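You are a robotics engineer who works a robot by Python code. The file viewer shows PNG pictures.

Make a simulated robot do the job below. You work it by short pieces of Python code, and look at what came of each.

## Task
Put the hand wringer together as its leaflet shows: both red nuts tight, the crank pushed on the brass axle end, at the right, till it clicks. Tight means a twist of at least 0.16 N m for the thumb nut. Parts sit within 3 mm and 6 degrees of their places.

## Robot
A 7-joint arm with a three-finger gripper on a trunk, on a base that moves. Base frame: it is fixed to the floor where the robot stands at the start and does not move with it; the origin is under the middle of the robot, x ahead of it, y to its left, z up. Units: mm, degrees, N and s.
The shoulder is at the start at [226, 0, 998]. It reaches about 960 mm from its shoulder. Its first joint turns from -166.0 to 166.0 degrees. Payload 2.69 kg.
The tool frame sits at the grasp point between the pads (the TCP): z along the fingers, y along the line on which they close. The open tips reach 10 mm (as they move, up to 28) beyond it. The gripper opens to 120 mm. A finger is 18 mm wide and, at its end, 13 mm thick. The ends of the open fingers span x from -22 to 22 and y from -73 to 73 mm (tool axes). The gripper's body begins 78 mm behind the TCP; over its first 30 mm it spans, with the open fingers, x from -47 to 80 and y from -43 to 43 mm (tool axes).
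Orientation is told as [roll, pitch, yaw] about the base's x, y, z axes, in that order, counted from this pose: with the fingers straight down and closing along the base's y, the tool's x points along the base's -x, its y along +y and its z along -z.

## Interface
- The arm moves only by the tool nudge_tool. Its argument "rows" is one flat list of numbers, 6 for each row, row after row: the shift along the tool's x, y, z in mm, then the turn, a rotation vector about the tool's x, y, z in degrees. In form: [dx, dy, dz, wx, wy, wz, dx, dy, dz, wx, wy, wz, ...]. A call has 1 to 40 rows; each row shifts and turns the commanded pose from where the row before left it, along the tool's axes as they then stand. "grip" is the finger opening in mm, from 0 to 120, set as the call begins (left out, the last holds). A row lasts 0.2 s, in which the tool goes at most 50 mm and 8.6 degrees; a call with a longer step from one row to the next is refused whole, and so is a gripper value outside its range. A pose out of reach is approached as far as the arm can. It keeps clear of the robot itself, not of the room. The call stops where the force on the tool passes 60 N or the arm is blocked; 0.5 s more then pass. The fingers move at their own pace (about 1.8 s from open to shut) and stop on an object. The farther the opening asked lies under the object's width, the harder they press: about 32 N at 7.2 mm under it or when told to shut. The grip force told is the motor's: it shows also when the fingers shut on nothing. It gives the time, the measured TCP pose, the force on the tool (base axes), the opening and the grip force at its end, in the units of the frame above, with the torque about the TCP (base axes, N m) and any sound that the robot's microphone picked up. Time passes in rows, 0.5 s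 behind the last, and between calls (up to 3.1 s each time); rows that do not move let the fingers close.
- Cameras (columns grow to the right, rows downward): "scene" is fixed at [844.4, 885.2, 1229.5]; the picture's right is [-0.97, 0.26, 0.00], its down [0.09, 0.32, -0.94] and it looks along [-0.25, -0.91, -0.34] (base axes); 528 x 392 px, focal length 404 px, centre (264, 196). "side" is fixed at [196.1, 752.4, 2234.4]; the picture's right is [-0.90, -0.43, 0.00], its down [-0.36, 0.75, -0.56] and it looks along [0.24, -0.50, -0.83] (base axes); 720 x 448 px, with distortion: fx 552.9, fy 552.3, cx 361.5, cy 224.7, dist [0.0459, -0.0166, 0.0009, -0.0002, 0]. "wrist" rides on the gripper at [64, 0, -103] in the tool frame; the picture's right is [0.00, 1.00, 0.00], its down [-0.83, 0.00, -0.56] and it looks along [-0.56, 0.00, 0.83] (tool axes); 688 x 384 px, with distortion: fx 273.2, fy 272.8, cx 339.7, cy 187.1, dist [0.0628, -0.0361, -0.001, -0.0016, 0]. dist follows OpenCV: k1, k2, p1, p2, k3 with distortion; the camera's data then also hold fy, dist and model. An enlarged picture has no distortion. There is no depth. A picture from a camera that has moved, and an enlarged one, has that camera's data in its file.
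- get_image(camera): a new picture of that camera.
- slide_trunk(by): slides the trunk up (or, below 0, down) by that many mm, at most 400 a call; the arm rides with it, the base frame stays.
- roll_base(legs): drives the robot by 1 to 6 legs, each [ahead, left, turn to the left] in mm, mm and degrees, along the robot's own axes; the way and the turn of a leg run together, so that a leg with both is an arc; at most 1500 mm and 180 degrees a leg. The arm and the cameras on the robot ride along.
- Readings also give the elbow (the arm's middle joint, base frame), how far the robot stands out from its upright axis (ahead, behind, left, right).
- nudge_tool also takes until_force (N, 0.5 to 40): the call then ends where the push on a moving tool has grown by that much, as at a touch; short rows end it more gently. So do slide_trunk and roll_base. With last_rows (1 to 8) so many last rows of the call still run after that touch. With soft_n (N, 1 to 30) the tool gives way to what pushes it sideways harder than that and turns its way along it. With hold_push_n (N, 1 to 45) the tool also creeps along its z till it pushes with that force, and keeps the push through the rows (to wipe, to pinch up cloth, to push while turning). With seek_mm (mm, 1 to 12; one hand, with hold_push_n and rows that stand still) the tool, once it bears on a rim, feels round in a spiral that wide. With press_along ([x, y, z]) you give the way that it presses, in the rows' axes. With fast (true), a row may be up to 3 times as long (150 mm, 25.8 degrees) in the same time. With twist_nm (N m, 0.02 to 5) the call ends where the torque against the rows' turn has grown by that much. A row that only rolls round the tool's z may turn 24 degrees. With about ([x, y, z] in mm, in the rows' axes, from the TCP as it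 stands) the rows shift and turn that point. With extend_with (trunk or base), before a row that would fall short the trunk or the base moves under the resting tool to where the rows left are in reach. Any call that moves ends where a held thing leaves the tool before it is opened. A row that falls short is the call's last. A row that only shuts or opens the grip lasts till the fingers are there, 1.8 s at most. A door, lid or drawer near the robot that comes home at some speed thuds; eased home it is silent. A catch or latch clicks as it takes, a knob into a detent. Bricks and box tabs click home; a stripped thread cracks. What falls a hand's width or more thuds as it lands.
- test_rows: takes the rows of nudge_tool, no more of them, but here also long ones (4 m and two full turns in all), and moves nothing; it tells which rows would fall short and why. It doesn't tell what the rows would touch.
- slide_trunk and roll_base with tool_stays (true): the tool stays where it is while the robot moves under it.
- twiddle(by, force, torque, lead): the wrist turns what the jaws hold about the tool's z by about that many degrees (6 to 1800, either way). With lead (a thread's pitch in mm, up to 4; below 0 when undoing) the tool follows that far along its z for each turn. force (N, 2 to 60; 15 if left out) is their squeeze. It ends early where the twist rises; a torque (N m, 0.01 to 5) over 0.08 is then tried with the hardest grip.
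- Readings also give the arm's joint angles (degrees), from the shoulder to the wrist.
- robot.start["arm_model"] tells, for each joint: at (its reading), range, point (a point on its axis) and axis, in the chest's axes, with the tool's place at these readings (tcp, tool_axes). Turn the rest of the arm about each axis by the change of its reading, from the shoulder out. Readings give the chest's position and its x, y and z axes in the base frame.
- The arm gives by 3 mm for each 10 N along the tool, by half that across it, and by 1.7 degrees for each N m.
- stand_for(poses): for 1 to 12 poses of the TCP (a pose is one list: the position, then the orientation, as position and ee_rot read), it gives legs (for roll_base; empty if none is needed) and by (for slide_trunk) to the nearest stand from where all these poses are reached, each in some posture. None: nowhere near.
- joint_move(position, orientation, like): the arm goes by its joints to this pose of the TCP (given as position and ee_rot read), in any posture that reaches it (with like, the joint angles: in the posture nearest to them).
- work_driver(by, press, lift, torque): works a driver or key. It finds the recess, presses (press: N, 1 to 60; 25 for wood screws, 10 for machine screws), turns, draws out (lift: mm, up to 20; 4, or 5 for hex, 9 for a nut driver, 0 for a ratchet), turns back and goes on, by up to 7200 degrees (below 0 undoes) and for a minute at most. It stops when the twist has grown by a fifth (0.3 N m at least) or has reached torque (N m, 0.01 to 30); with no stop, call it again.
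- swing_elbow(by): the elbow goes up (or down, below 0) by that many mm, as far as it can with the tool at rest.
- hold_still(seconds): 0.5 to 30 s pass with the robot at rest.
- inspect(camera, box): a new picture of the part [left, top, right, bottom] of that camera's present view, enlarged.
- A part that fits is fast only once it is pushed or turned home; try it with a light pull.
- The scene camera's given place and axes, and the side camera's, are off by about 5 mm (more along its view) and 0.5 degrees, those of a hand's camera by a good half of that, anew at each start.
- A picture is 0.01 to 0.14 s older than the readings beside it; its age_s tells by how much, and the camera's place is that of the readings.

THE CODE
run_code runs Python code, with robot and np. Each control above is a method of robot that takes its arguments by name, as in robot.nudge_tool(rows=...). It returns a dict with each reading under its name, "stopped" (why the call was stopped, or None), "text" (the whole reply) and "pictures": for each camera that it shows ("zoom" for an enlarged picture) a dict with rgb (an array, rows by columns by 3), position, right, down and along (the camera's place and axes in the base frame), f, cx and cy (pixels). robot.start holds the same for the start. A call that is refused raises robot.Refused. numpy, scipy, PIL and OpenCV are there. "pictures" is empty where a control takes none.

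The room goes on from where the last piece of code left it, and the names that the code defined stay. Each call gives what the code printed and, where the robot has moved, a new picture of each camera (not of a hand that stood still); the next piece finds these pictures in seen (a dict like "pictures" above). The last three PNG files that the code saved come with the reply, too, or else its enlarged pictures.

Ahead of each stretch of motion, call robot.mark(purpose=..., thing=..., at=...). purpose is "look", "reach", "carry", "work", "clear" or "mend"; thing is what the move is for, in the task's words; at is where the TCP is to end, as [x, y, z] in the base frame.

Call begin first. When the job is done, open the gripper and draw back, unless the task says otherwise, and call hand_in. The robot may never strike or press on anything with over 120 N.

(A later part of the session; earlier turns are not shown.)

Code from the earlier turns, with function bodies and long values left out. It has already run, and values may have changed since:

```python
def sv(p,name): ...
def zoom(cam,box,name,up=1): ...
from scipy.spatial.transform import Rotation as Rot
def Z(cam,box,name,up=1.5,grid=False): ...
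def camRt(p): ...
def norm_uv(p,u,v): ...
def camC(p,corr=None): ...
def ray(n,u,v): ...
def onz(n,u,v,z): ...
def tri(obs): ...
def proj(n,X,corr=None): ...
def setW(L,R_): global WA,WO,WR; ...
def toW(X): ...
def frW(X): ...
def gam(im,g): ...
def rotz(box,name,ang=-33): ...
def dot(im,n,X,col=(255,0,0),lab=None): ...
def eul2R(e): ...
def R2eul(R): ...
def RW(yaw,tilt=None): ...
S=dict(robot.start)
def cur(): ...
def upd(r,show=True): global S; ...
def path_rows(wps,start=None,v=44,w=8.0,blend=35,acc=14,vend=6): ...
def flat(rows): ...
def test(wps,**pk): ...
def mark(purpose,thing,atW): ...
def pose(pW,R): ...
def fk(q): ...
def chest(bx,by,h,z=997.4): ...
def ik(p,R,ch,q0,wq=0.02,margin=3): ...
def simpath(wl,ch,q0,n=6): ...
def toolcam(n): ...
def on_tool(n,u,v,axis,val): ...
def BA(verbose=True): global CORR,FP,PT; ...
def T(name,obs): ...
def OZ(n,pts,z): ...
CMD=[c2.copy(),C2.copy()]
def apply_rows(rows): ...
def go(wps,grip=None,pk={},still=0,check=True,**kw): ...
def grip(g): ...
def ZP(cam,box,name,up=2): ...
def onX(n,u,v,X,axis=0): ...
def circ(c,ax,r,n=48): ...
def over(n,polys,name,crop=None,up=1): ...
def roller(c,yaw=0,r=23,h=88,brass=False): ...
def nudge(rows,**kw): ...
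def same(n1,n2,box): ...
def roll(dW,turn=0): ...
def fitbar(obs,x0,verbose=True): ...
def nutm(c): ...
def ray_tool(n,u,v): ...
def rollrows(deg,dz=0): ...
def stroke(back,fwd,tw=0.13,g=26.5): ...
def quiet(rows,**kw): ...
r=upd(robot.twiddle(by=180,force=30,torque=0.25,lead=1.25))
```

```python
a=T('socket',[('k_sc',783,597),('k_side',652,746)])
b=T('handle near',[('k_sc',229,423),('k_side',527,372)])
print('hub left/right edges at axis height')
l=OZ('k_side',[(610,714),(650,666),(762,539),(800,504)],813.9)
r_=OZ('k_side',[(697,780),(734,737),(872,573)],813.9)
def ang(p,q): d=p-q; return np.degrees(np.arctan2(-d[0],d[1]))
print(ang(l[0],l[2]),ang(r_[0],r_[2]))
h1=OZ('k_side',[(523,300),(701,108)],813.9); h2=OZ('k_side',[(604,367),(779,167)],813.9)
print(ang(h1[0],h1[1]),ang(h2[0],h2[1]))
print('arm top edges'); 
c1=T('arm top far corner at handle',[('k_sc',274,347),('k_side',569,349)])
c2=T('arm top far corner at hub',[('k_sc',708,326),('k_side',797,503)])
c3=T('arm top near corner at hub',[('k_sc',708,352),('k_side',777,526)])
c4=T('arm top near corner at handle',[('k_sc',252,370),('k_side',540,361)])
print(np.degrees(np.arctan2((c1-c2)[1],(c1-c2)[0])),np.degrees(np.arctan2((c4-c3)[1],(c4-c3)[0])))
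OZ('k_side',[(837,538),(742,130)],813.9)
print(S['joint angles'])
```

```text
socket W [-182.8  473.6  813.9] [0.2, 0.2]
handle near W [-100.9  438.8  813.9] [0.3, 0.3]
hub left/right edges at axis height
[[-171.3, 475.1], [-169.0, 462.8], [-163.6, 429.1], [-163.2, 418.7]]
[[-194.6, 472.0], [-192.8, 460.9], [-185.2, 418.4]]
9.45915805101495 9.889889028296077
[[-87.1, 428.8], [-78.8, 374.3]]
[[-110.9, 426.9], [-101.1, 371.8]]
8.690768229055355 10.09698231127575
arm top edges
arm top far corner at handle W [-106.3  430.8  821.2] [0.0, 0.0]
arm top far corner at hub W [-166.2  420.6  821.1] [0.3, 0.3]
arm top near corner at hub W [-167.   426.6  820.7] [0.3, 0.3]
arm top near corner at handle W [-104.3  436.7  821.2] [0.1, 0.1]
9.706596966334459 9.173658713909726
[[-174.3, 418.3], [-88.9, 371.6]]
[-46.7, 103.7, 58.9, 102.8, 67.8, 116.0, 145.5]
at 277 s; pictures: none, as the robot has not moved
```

```python
CA=9.5
cu=np.array([np.cos(np.radians(CA)),np.sin(np.radians(CA)),0]); ca=np.array([-cu[1],cu[0],0]); ez=np.array([0,0,1.])
CO=np.array([-182.8,473.6,813.9])-56*ca
G=CO+24*cu+4*ca+16*ez
print('CO',CO,'G',G)
def ins(phi,Ysock):
    Rr=Rot.from_rotvec(np.radians([0,phi,0])).as_matrix()
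    return np.array([-0.4,Ysock,902.7])+Rr@np.array([24,-52,16.]), RW(180,[0,phi,0])
ch=chest(*S['robot x, y, heading'])
print(ch)
for phi in (30,35,40,45):
    print('phi',phi)
    wl=[('up',(1,140,1085),RW(-11.4)),('mid',(-90,300,1060),RW(90)),('pre',G+[0,0,70],RW(180+CA)),('G',G,RW(180+CA)),('lift',G+[0,0,140],RW(180+CA)),
    ('front',(-150,0,980),RW(180)),('right',(-90,-215,960),RW(180,[0,phi/2,0])),('pre',)+ins(phi,-140),('in',)+ins(phi,-110)]
    simpath(wl,ch,S['joint angles'])
```

```text
CO [-173.6  418.4  813.9] G [-150.5  426.3  829.9]
(array([[ 1.,  0.,  0.],
       [-0.,  1., -0.],
       [-0.,  0.,  1.]]), array([259.1, -21.9, 997.4]))
phi 30
up [-49.8 115.7  61.7  96.6  58.8 112.  151. ] err 0.0 elbow [-267.6  328.9 1168.5] minz 1129
mid [-81.5 121.   66.6 102.2  53.8 102.9  77.7] err 0.0 elbow [-434.4  346.1 1194.8] minz 1175
pre [-93.9 121.   91.5 107.6  60.5  79.8  -0.8] err 0.0 elbow [-499.2  342.  1182. ] minz 1182
G [-92.  116.6  98.5 110.7  67.2  73.6  -3.8] err 0.0 elbow [-494.7  358.9 1153.8] minz 1154
lift [-94.5 121.   82.5 102.2  58.2  90.   -0.2] err 0.0 elbow [-501.   338.5 1186.7] minz 1164
front [-56.3 121.   56.3 134.7  45.5  88.6 -68.2] err 0.0 elbow [-307.   325.5 1199.6] minz 1190
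right [ -4.5 119.2  83.3 104.1  45.2  91.  -81.8] err 0.0 elbow [-110.4  137.3 1176.8] minz 1177
pre [  4.1 106.3  94.2  74.9  46.7 105.1 -62.9] err 0.0 elbow [ -66.8  100.2 1096. ] minz 1096
in [ -0.3 106.6  93.7  78.1  46.9 105.3 -61.7] err 0.0 elbow [ -72.7  125.9 1098.3] minz 1096
phi 35
up [-49.8 115.7  61.7  96.6  58.8 112.  151. ] err 0.0 elbow [-267.6  328.9 1168.5] minz 1129
mid [-81.5 121.   66.6 102.2  53.8 102.9  77.7] err 0.0 elbow [-434.4  346.1 1194.8] minz 1175
pre [-93.9 121.   91.5 107.6  60.5  79.8  -0.8] err 0.0 elbow [-499.2  342.  1182. ] minz 1182
G [-92.  116.6  98.5 110.7  67.2  73.6  -3.8] err 0.0 elbow [-494.7  358.9 1153.8] minz 1154
lift [-94.5 121.   82.5 102.2  58.2  90.   -0.2] err 0.0 elbow [-501.   338.5 1186.7] minz 1164
front [-56.3 121.   56.3 134.7  45.5  88.6 -68.2] err 0.0 elbow [-307.   325.5 1199.6] minz 1190
right [ -4.1 118.7  84.1 102.7  43.5  91.8 -80.8] err 0.0 elbow [-107.8  135.5 1173.4] minz 1173
pre [  5.8 104.6  95.2  70.7  44.2 108.4 -61.8] err 0.0 elbow [ -62.4   90.4 1085. ] minz 1085
in [  1.5 105.   94.8  74.1  44.3 108.6 -60.6] err 0.0 elbow [ -67.5  116.3 1087.5] minz 1085
phi 40
up [-49.8 115.7  61.7  96.6  58.8 112.  151. ] err 0.0 elbow [-267.6  328.9 1168.5] minz 1129
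mid [-81.5 121.   66.6 102.2  53.8 102.9  77.7] err 0.0 elbow [-434.4  346.1 1194.8] minz 1175
pre [-93.9 121.   91.5 107.6  60.5  79.8  -0.8] err 0.0 elbow [-499.2  342.  1182. ] minz 1182
G [-92.  116.6  98.5 110.7  67.2  73.6  -3.8] err 0.0 elbow [-494.7  358.9 1153.8] minz 1154
lift [-94.5 121.   82.5 102.2  58.2  90.   -0.2] err 0.0 elbow [-501.   338.5 1186.7] minz 1164
front [-56.3 121.   56.3 134.7  45.5  88.6 -68.2] err 0.0 elbow [-307.   325.5 1199.6] minz 1190
right [ -3.6 118.   84.8 101.3  41.9  92.8 -80. ] err 0.0 elbow [-104.8  133.7 1169.1] minz 1169
pre [  7.6 102.7  96.   66.6  41.8 111.8 -61. ] err 0.0 elbow [ -58.4   80.3 1073.1] minz 1073
in [  3.2 103.1  95.7  70.   42.  111.9 -59.9] err 0.0 elbow [ -62.7  106.5 1075.7] minz 1074
phi 45
up [-49.8 115.7  61.7  96.6  58.8 112.  151. ] err 0.0 elbow [-267.6  328.9 1168.5] minz 1129
mid [-81.5 121.   66.6 102.2  53.8 102.9  77.7] err 0.0 elbow [-434.4  346.1 1194.8] minz 1175
pre [-93.9 121.   91.5 107.6  60.5  79.8  -0.8] err 0.0 elbow [-499.2  342.  1182. ] minz 1182
G [-92.  116.6  98.5 110.7  67.2  73.6  -3.8] err 0.0 elbow [-494.7  358.9 1153.8] minz 1154
lift [-94.5 121.   82.5 102.2  58.2  90.   -0.2] err 0.0 elbow [-501.   338.5 1186.7] minz 1164
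front [-56.3 121.   56.3 134.7  45.5  88.6 -68.2] err 0.0 elbow [-307.   325.5 1199.6] minz 1190
right [ -3.  117.2  85.5  99.8  40.4  93.8 -79.2] err 0.0 elbow [-101.7  131.8 1164.5] minz 1164
pre [ 10.4 106.2 106.1  62.4  32.2 112.  -55.5] err 0.0 elbow [ -60.8   63.2 1088.6] minz 1078
in [  6.2 107.  105.9  66.1  32.6 111.9 -54.2] err 0.0 elbow [ -64.5   88.9 1093.5] minz 1089
at 277 s; pictures: none, as the robot has not moved
```

```python
mark("clear","left red nut",(1,140,1072))
r=upd(robot.slide_trunk(by=37)); CMD[0],CMD[1]=cur()
p0=toW(cur()[0]); print(p0)
pre=G+[0,0,55]
mark("reach","crank",tuple(G))
r=go([(p0+[-6,12,12],RW(-5)),((-85,290,1060),RW(85)),((G[0],G[1],950),RW(175)),(pre,RW(180+CA))],grip=38,pk=dict(v=45,w=8.2,blend=60))
ZP('scene',[190,245,275,325],'k_sc2',2)
ZP('wrist',[220,100,460,300],'k_w2',1)
```

```text
t 278.5 W [   0.8  140.7 1071.8] rotW [  0.1   0.  -11.4] F_W [-0.1 -0.3  0. ] M_W [0.0, 0.0, 0.02] gap 46.9 0.1 stopped: None
   q [-46.6, 103.3, 58.7, 102.9, 68.1, 116.2, 145.3] elbowW [-241.   346.3 1135.9]
[   0.8  140.7 1071.8]
t 284.5 W [-150.2  426.1  882.5] rotW [   0.     0.1 -170.4] F_W [ 0.1 -0.2  0.3] M_W [0.02, 0.01, 0.01] gap 37.9 0.1 stopped: None
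   q [-92.5, 107.4, 89.5, 109.7, 73.4, 84.6, -6.9] elbowW [-505.6  373.  1142.9]
   > joints allow a turn about the tool's z of: [180.0, -60.0]
   aimW [-150.6  426.3  884.9] err(meas-aim) W [ 0.3 -0.2 -2.4] [ 0.  -0.1  0.1]
at 285 s; pictures: scene, wrist, side, k_sc2.png, k_w2.png
```

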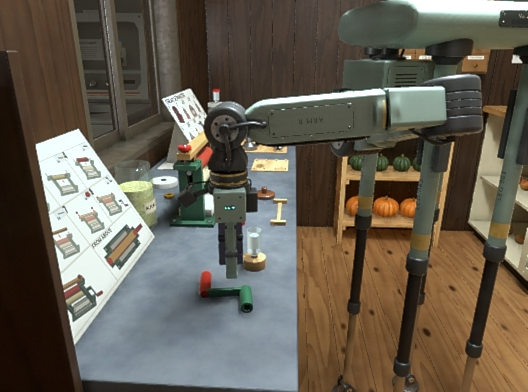

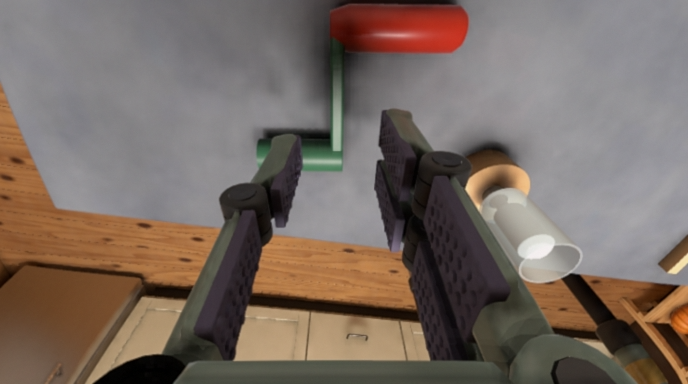

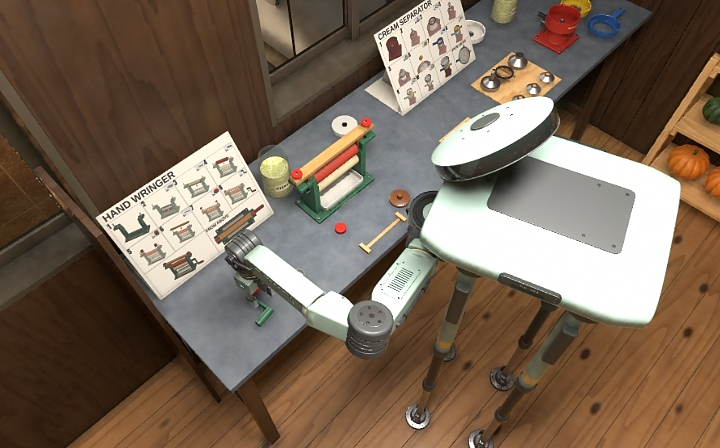

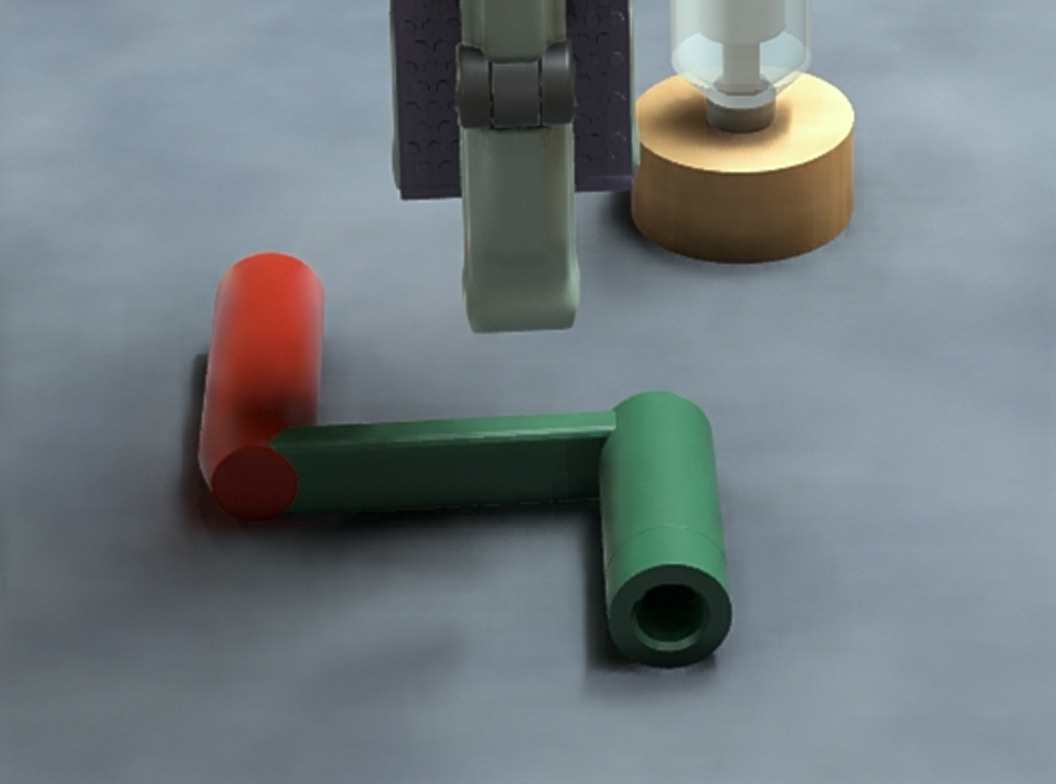

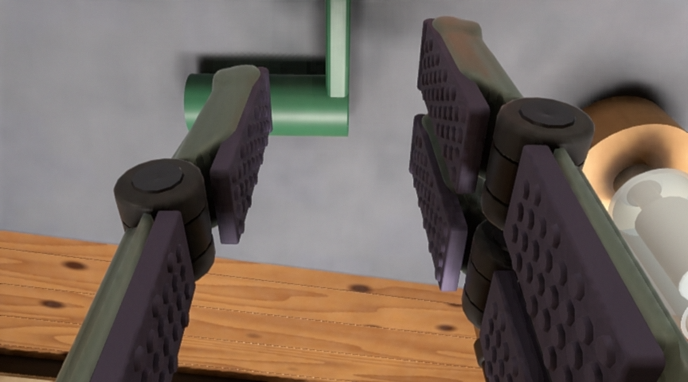

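```python
def crk(pW): d=np.asarray(pW)-CO; return np.array([d@cu,d@ca,d[2]]).round(1)
for uv in [(470,332),(577,329),(463,290),(579,288)]:
    for Y in (452,456):
        print(uv,Y,crk(onX('k_sc2',*uv,Y,1)))
for uv in [(401,198),(633,190)]:
    print(uv,crk(onX('k_sc2',*uv,407.5+(4 if uv[0]<500 else -4),1)))
for uv in [(349,135),(270,135),(190,74),(331,95),(346,95),(331,5),(346,5)]:
    z=821 if uv[1] in (95,5) else 813.9
    print(uv,crk(toW(onz('k_w2',*uv,z))))
```

```text
(470, 332) 452 [33.7 28.5 42.3]
(470, 332) 456 [33.6 32.5 44.8]
(577, 329) 452 [14.6 31.7 43.8]
(577, 329) 456 [14.7 35.7 46.3]
(463, 290) 452 [34.7 28.3 50.9]
(463, 290) 456 [34.6 32.4 53.3]
(579, 288) 452 [14.1 31.7 52.2]
(579, 288) 456 [14.2 35.8 54.6]
(401, 198) [ 46.2 -14.7  45.9]
(633, 190) [  2.4 -15.5  44.9]
(349, 135) [-13.7  -0.3   0. ]
(270, 135) [-14.  29.   0.]
(190, 74) [10.1 55.1  0. ]
(331, 95) [6.1 6.3 7.1]
(346, 95) [6.2 1.2 7.1]
(331, 5) [36.7  6.3  7.1]
(346, 5) [36.7  1.7  7.1]
at 285 s; pictures: none, as the robot has not moved
```

```python
r=go([(G+[0,0,14],None)],pk=dict(v=25))
r=go([(G+[0,0,0.5],None)],pk=dict(v=5),until_force=5)
if not r['stopped']:
    r=grip(0)
ZP('scene',[190,255,275,325],'k_sc3',2)
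ZP('wrist',[200,20,480,260],'k_w3',2)
```

```text
t 285.7 W [-149.8  425.   843.9] rotW [   0.     0.1 -170.4] F_W [ 0.3 -0.8  0.5] M_W [0.04, 0.01, 0.02] gap 37.9 0.1 stopped: None
   q [-92.0, 104.8, 93.5, 110.8, 77.2, 81.6, -7.9] elbowW [-507.2  379.2 1125.5]
   > joints allow a turn about the tool's z of: [180.0, -100.0]
   aimW [-150.5  426.3  843.9] err(meas-aim) W [ 0.7 -1.3  0. ] [ 0.  -0.1  0.1]
t 286.7 W [-147.7  424.9  829.6] rotW [   0.1    0.1 -170.5] F_W [ 0.1 -0.1  0.3] M_W [0.02, 0.01, -0.01] gap 37.9 0.1 stopped: None
   q [-91.7, 103.8, 95.0, 111.0, 78.7, 80.5, -8.2] elbowW [-506.8  381.5 1117.2]
   > joints allow a turn about the tool's z of: [180.0, -120.0]
   aimW [-150.5  426.3  830.4] err(meas-aim) W [ 2.9 -1.4 -0.8] [-0.1 -0.1 -0. ]
t 287.9 W [-151.6  425.3  828.8] rotW [   0.     0.1 -170.4] F_W [-0.4  0.2  0.1] M_W [-0.02, -0.02, 0.02] gap 8.1 31.5 stopped: None
   q [-91.8, 103.9, 95.0, 111.1, 78.7, 80.5, -8.2] elbowW [-504.3  382.9 1115.9]
   > mean force: [-0.49, 0.08, 0.15]
   > joints allow a turn about the tool's z of: [180.0, -120.0]
   aimW [-150.5  426.3  830.4] err(meas-aim) W [-1.1 -1.  -1.6] [ 0.  -0.1  0.1]
at 288 s; pictures: scene, wrist, side, k_sc3.png, k_w3.png
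```

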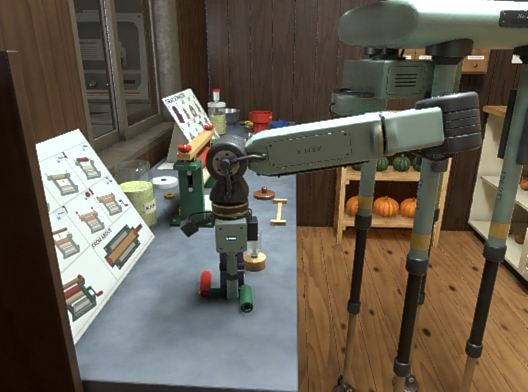

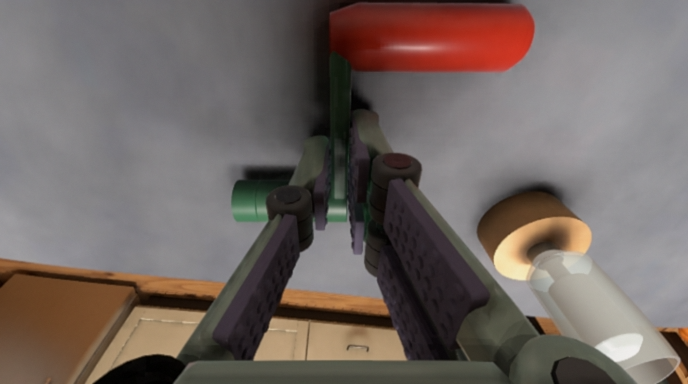

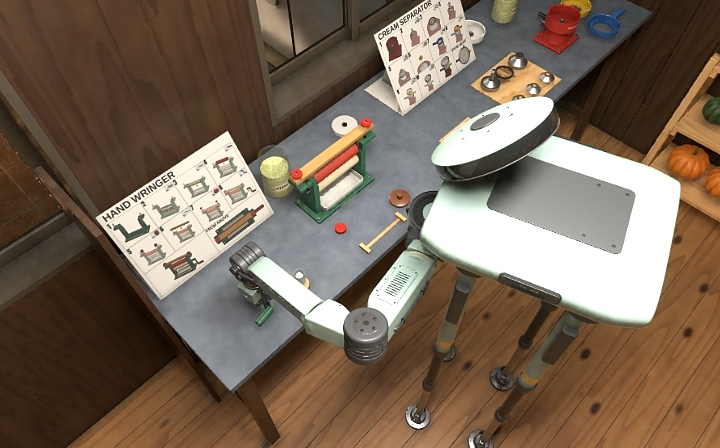

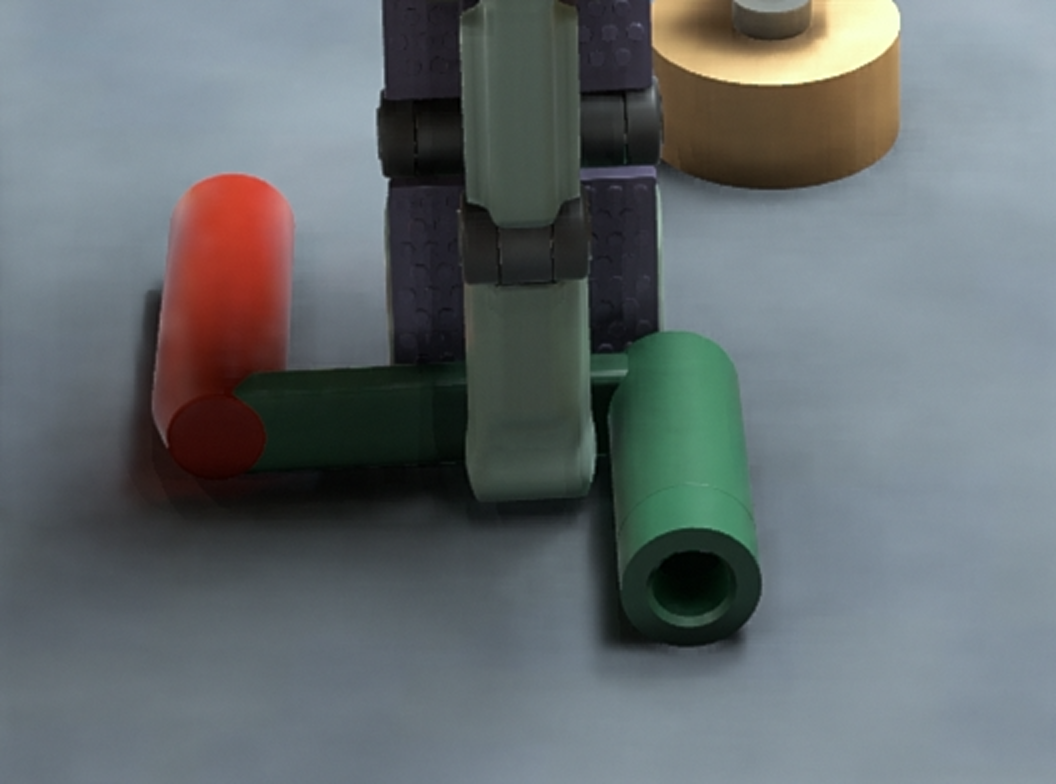

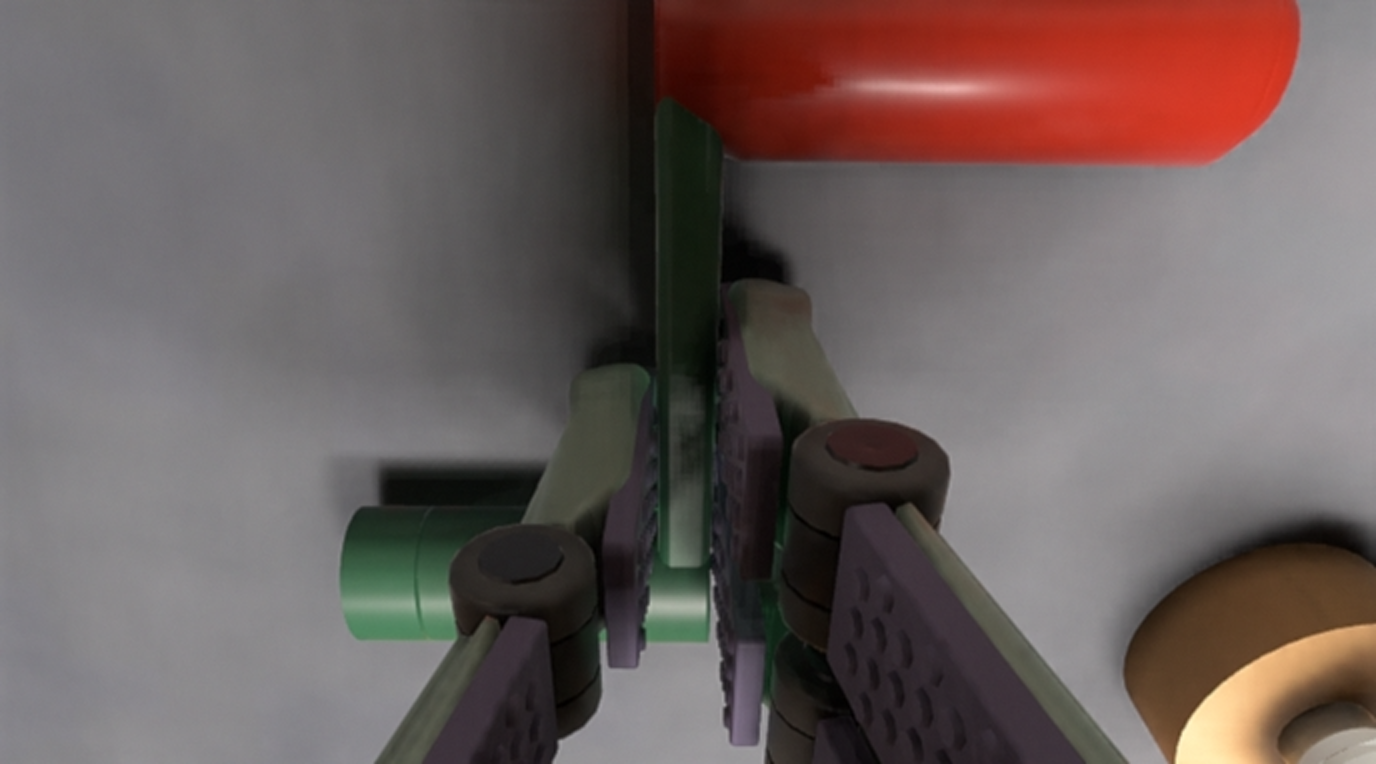

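```python
mark("carry","crank",(27,-162,903))
r=go([(G+[0,0,30],None)],pk=dict(v=14),still=2)
ZP('wrist',[200,20,480,260],'k_w4',2)
ZP('scene',[190,245,275,315],'k_sc4',2)
ZP('side',[235,265,290,330],'k_side4',2)
print(same('k_w3','k_w4',(650,50,1300,170)))
```

```text
t 289.0 W [-150.5  427.   859.7] rotW [   0.     0.1 -170.4] F_W [ 0.5 -0.9 -2. ] M_W [0.06, 0.02, 0.01] gap 8.1 31.8 stopped: None
   q [-92.3, 106.0, 92.0, 110.3, 75.6, 82.8, -7.2] elbowW [-506.9  376.4 1132.1]
   > mean force: [0.42, 0.54, -1.53]
   > joints allow a turn about the tool's z of: [180.0, -80.0]
   aimW [-150.5  426.3  859.9] err(meas-aim) W [ 0.   0.7 -0.2] [ 0.  -0.1  0.1]
(np.int64(1), 0.910705029964447)
at 289 s; pictures: scene, wrist, side, k_w4.png, k_sc4.png, k_side4.png
```

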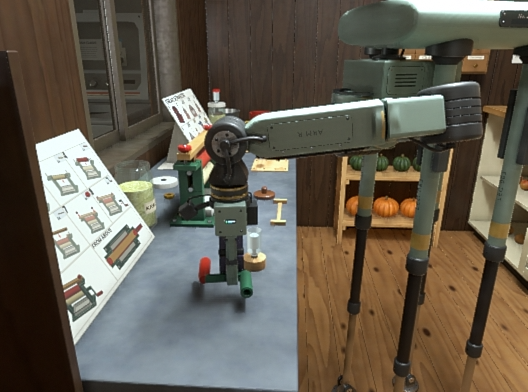

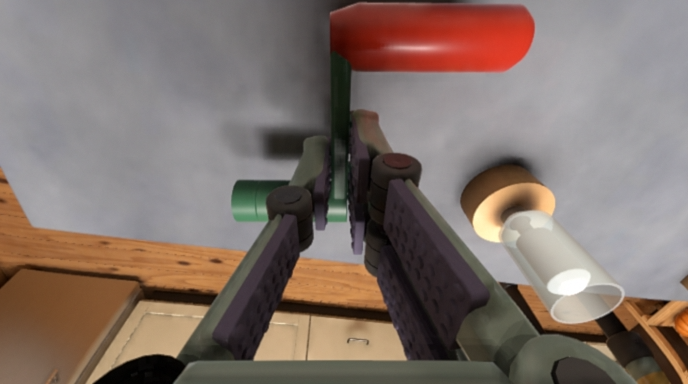

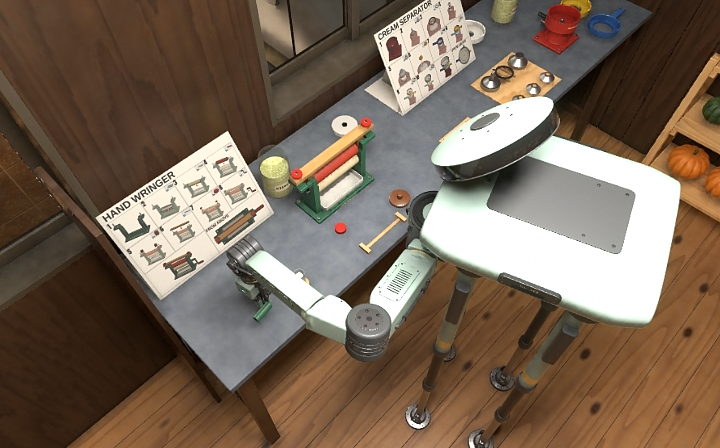

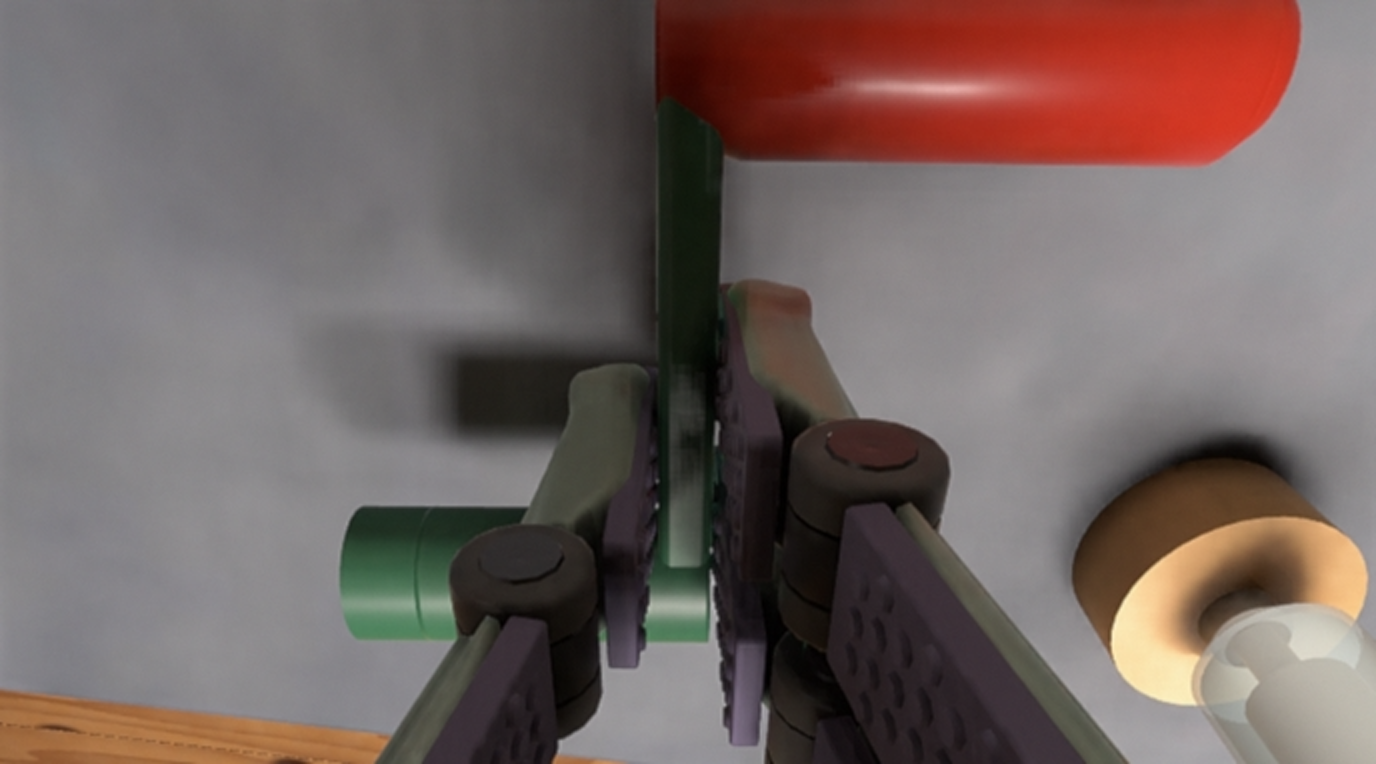

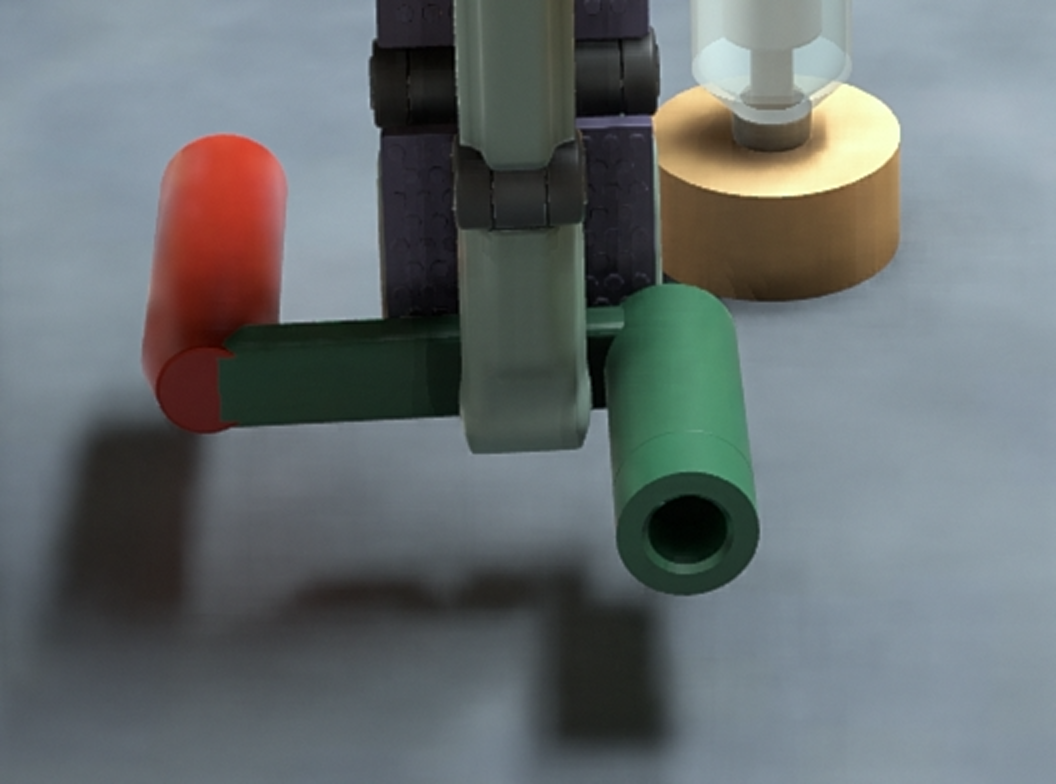

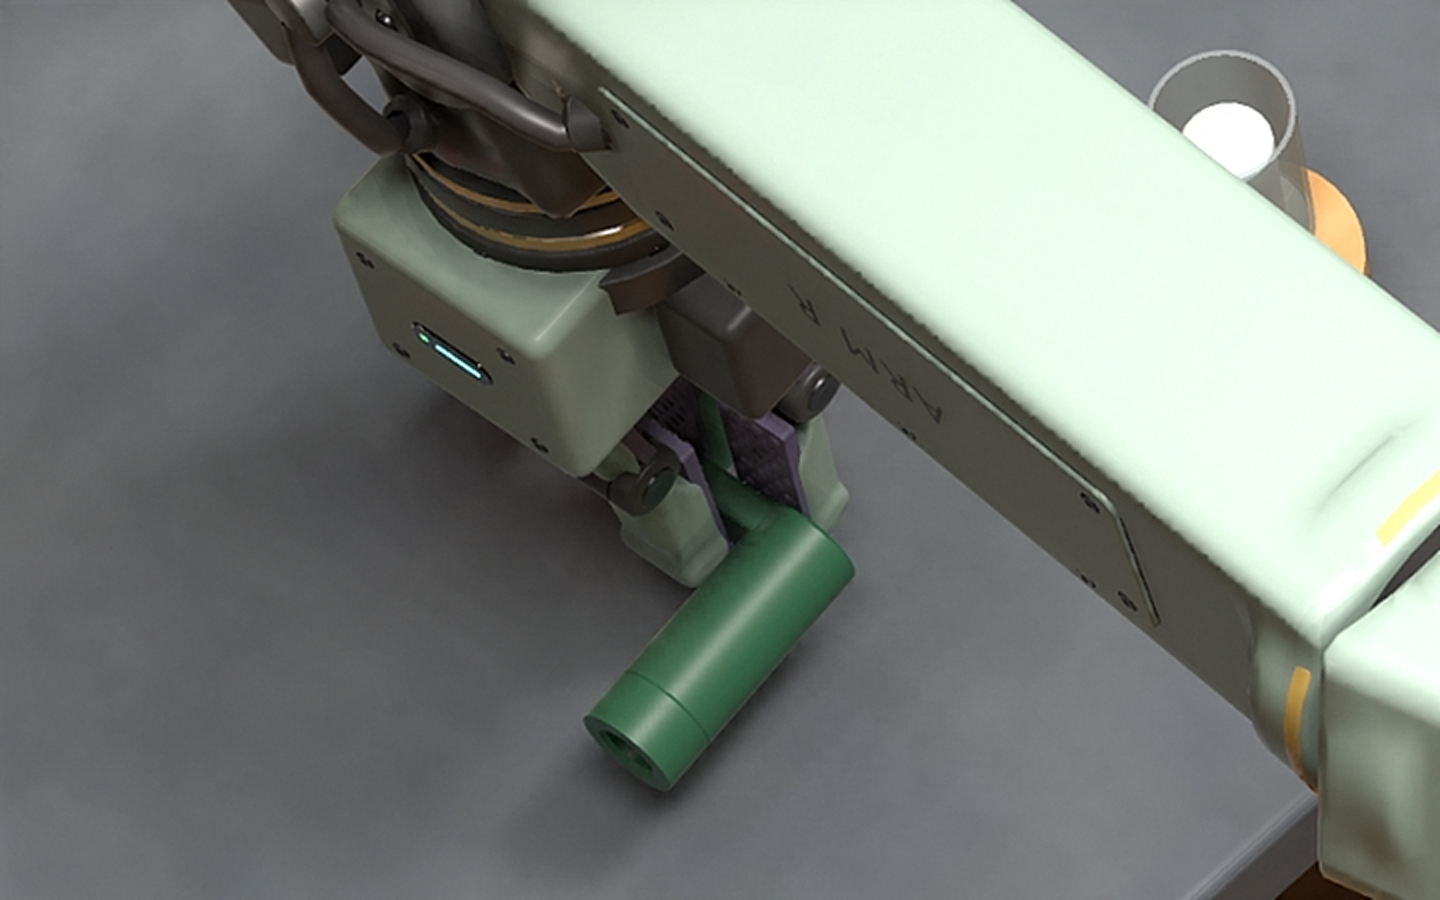

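```python
s=T('socket',[('k_sc4',688,533),('k_side4',627,754)])
Rw=WR.T@CMD[1]; pw=toW(CMD[0])
SOCK=Rw.T@(s-pw); print('socket in tool',SOCK)
ZP('side',[335,125,385,180],'ax_side',2)
ZP('scene',[165,135,235,230],'ax_sc',1)
ch=chest(*S['robot x, y, heading']); print(ch[1],S['chest position'],S['trunk travel left (down, up)'])
ch=(ch[0],np.array([ch[1][0],ch[1][1],S['chest position'][2]]))
phi=35
wl=[('lift',G+[0,-30,140],RW(180+CA)),('front',(-140,0,985),RW(180)),('right',(-90,-225,960),RW(180,[0,phi/2,0])),('pre',)+ins(phi,-140),('in',)+ins(phi,-110)]
simpath(wl,ch,S['joint angles'])
rows=path_rows([(frW(w[1]),w[2]) for w in wl[:-1]],start=tuple(CMD),v=40,blend=60)
print(len(rows)); print(robot.test_rows(rows=flat(rows))['text'])
```

```text
socket W [-182.9  474.1  844.5] [0.1, 0.1]
socket in tool [-24.  -52.5  15.4]
[259.1 -21.9 997.4] [256.4, -20.9, 1034.1] [-612.0, 2.0]
lift [-94.5 113.8  79.7 110.1  64.3  90.8  -8.4] err 0.0 elbow [-509.6  357.4 1184.8] minz 1141
front [-55.2 121.   62.1 136.7  49.6  84.3 -68.1] err 0.0 elbow [-299.3  324.5 1233.6] minz 1198
right [ -2.2 117.3  88.3 104.2  45.7  87.6 -80.9] err 0.0 elbow [ -99.9  127.2 1200.2] minz 1200
pre [  5.6 102.9  98.3  72.2  45.2 104.8 -60.2] err 0.0 elbow [ -59.8   92.2 1109.5] minz 1110
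in [  1.4 103.4  98.1  75.5  45.5 104.9 -59. ] err 0.0 elbow [ -65.   117.9 1112.4] minz 1110
25
every row is in reach
at 289 s; pictures: scene, wrist, side, ax_side.png, ax_sc.png
```

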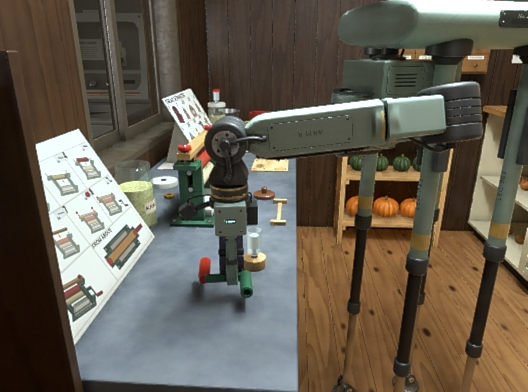

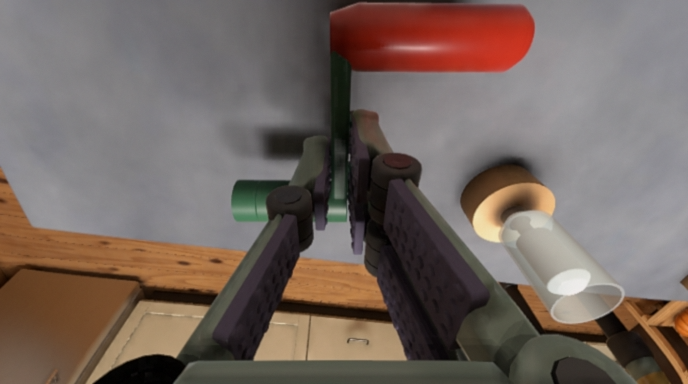

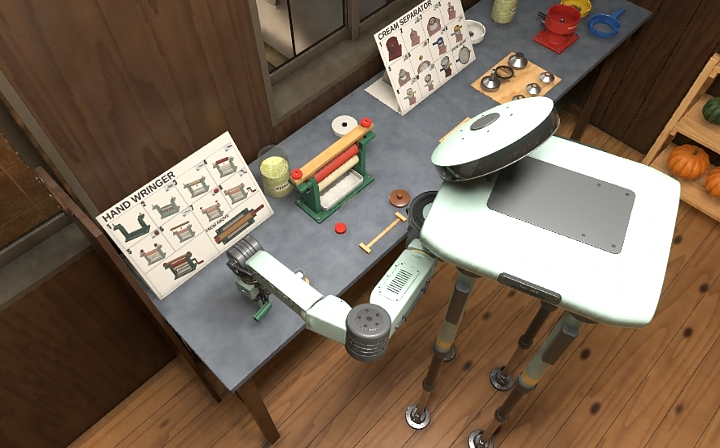

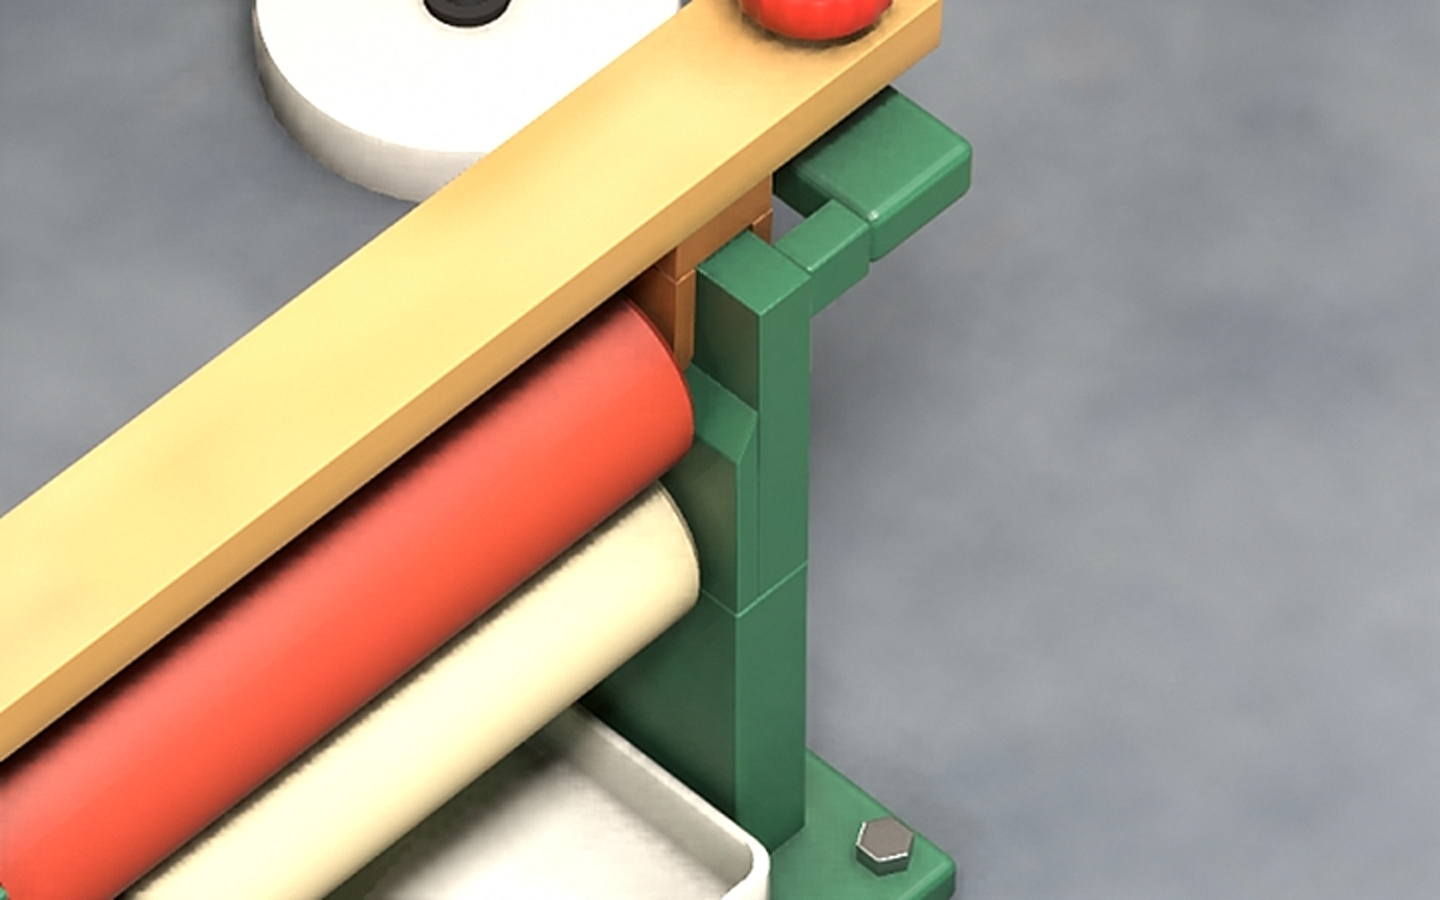

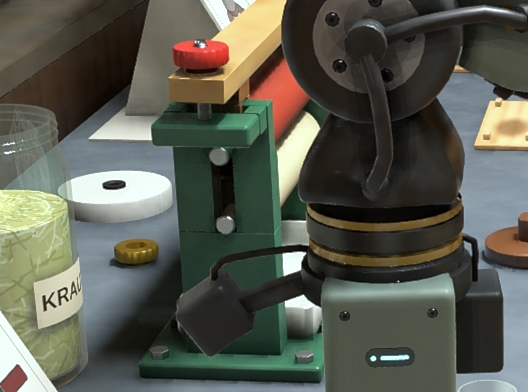

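```python
mark("carry","crank",(27,-163,903))
r=go([((-150,410,975),RW(180+CA-1)),((-150,0,985),RW(180)),((-135,-225,970),RW(180,[0,10,0])),((-25,-230,930),RW(180,[0,28,0]))],pk=dict(v=38,w=6,blend=50))
ZP('wrist',[200,20,480,260],'k_w5',2)
print(same('k_w4','k_w5',(650,50,1300,170)))
```

```text
t 294.7 W [ -27.2 -233.1  930.8] rotW [  0.  -27.7 179.7] F_W [-0.7  0.1 -1.8] M_W [-0.01, -0.0, -0.01] gap 8.1 31.3 stopped: None
   q [4.6, 102.5, 88.1, 85.4, 50.9, 101.2, -74.4] elbowW [ -64.5   96.2 1110.5]
   > joints allow a turn about the tool's z of: [250.0, -110.0]
   aimW [ -25. -230.  930.] err(meas-aim) W [-2.2 -3.1  0.8] [-0.  -0.3 -0.3]
(np.int64(0), 0.5463275909423828)
at 295 s; pictures: scene, wrist, side, k_w5.png
```

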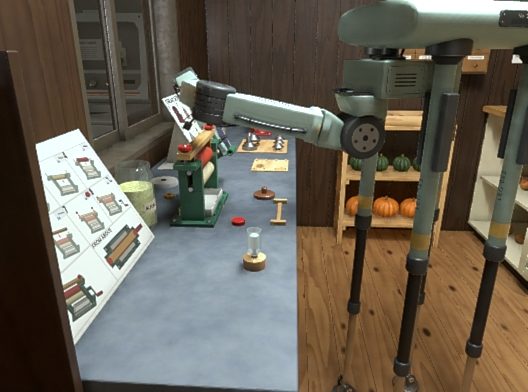

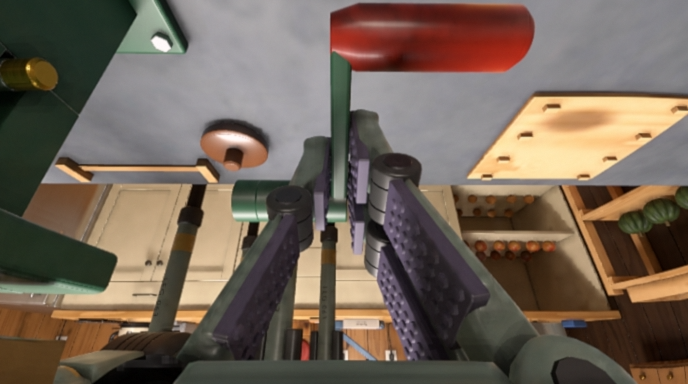

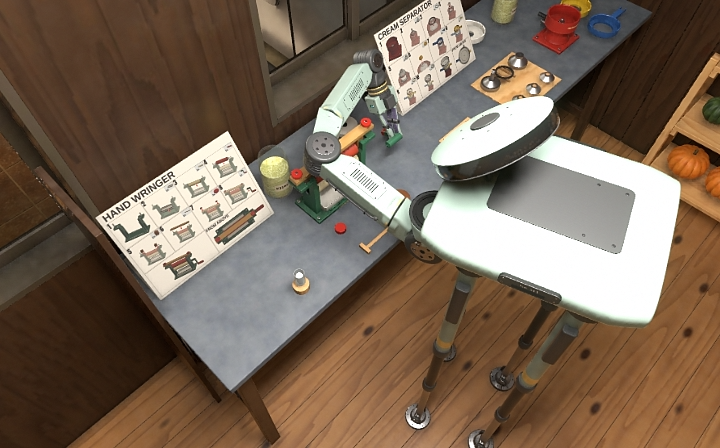

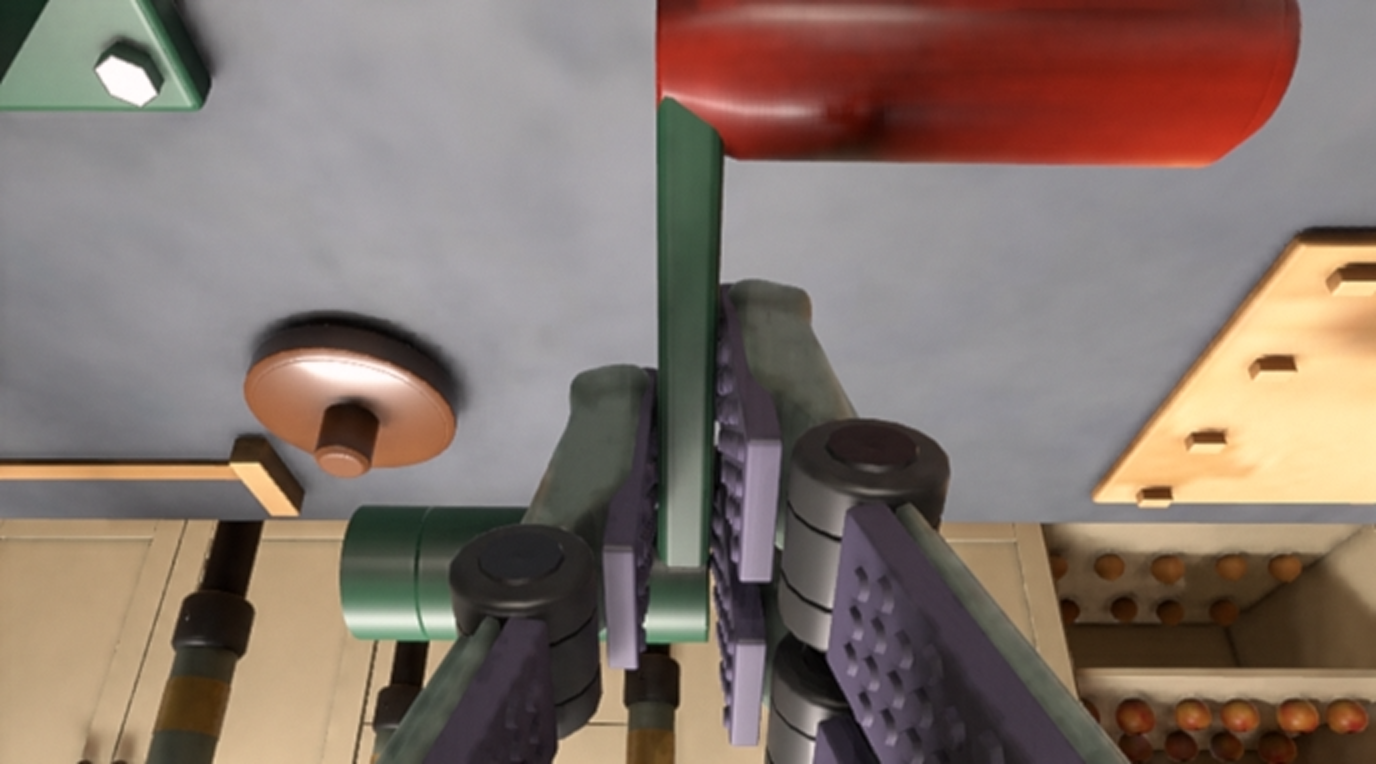

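```python
ZP('wrist',[0,30,130,130],'ax_w',1)
ZP('side',[365,105,420,160],'k_side5',2)
mark("carry","crank",(27,-163,903))
r=upd(robot.swing_elbow(by=70))
print(r['text'][:600])
```

```text
t 295.7 W [ -27.1 -233.2  931.1] rotW [  0.  -27.7 179.7] F_W [-0.5  0.3 -2.2] M_W [0.0, 0.02, 0.01] gap 8.1 31.7 stopped: None
   q [5.8, 115.1, 101.9, 85.3, 38.2, 92.6, -65.5] elbowW [ -83.5   86.3 1181. ]
t: 295.7
position: [628.7, -410.7, 931.1]
ee_rot: [0.0, -27.7, 160.3]
force: [-0.4, 0.5, -2.2]
wrist_torque: [0.01, 0.02, 0.01]
finger_gap: 8.1
finger_force: 31.7
joint angles: [5.8, 115.1, 101.9, 85.3, 38.2, 92.6, -65.5]
elbow: [681.5, -90.6, 1181.0]
trunk travel left (down, up): [-612.0, 2.0]
robot x, y, heading: [131.8, -21.5, -0.2]
stands out: [654.0, 306.0, 306.0, 469.0]
chest position: [256.1, -22.4, 1032.6]
chest axes: [[1.0, -0.0041, -0.0003], [0.0041, 1.0, 0.0001], [0.0003, -0.0001, 1.0]]
at 296 s; pictures: scene, wrist, side, ax_w.png, k_side5.png
```

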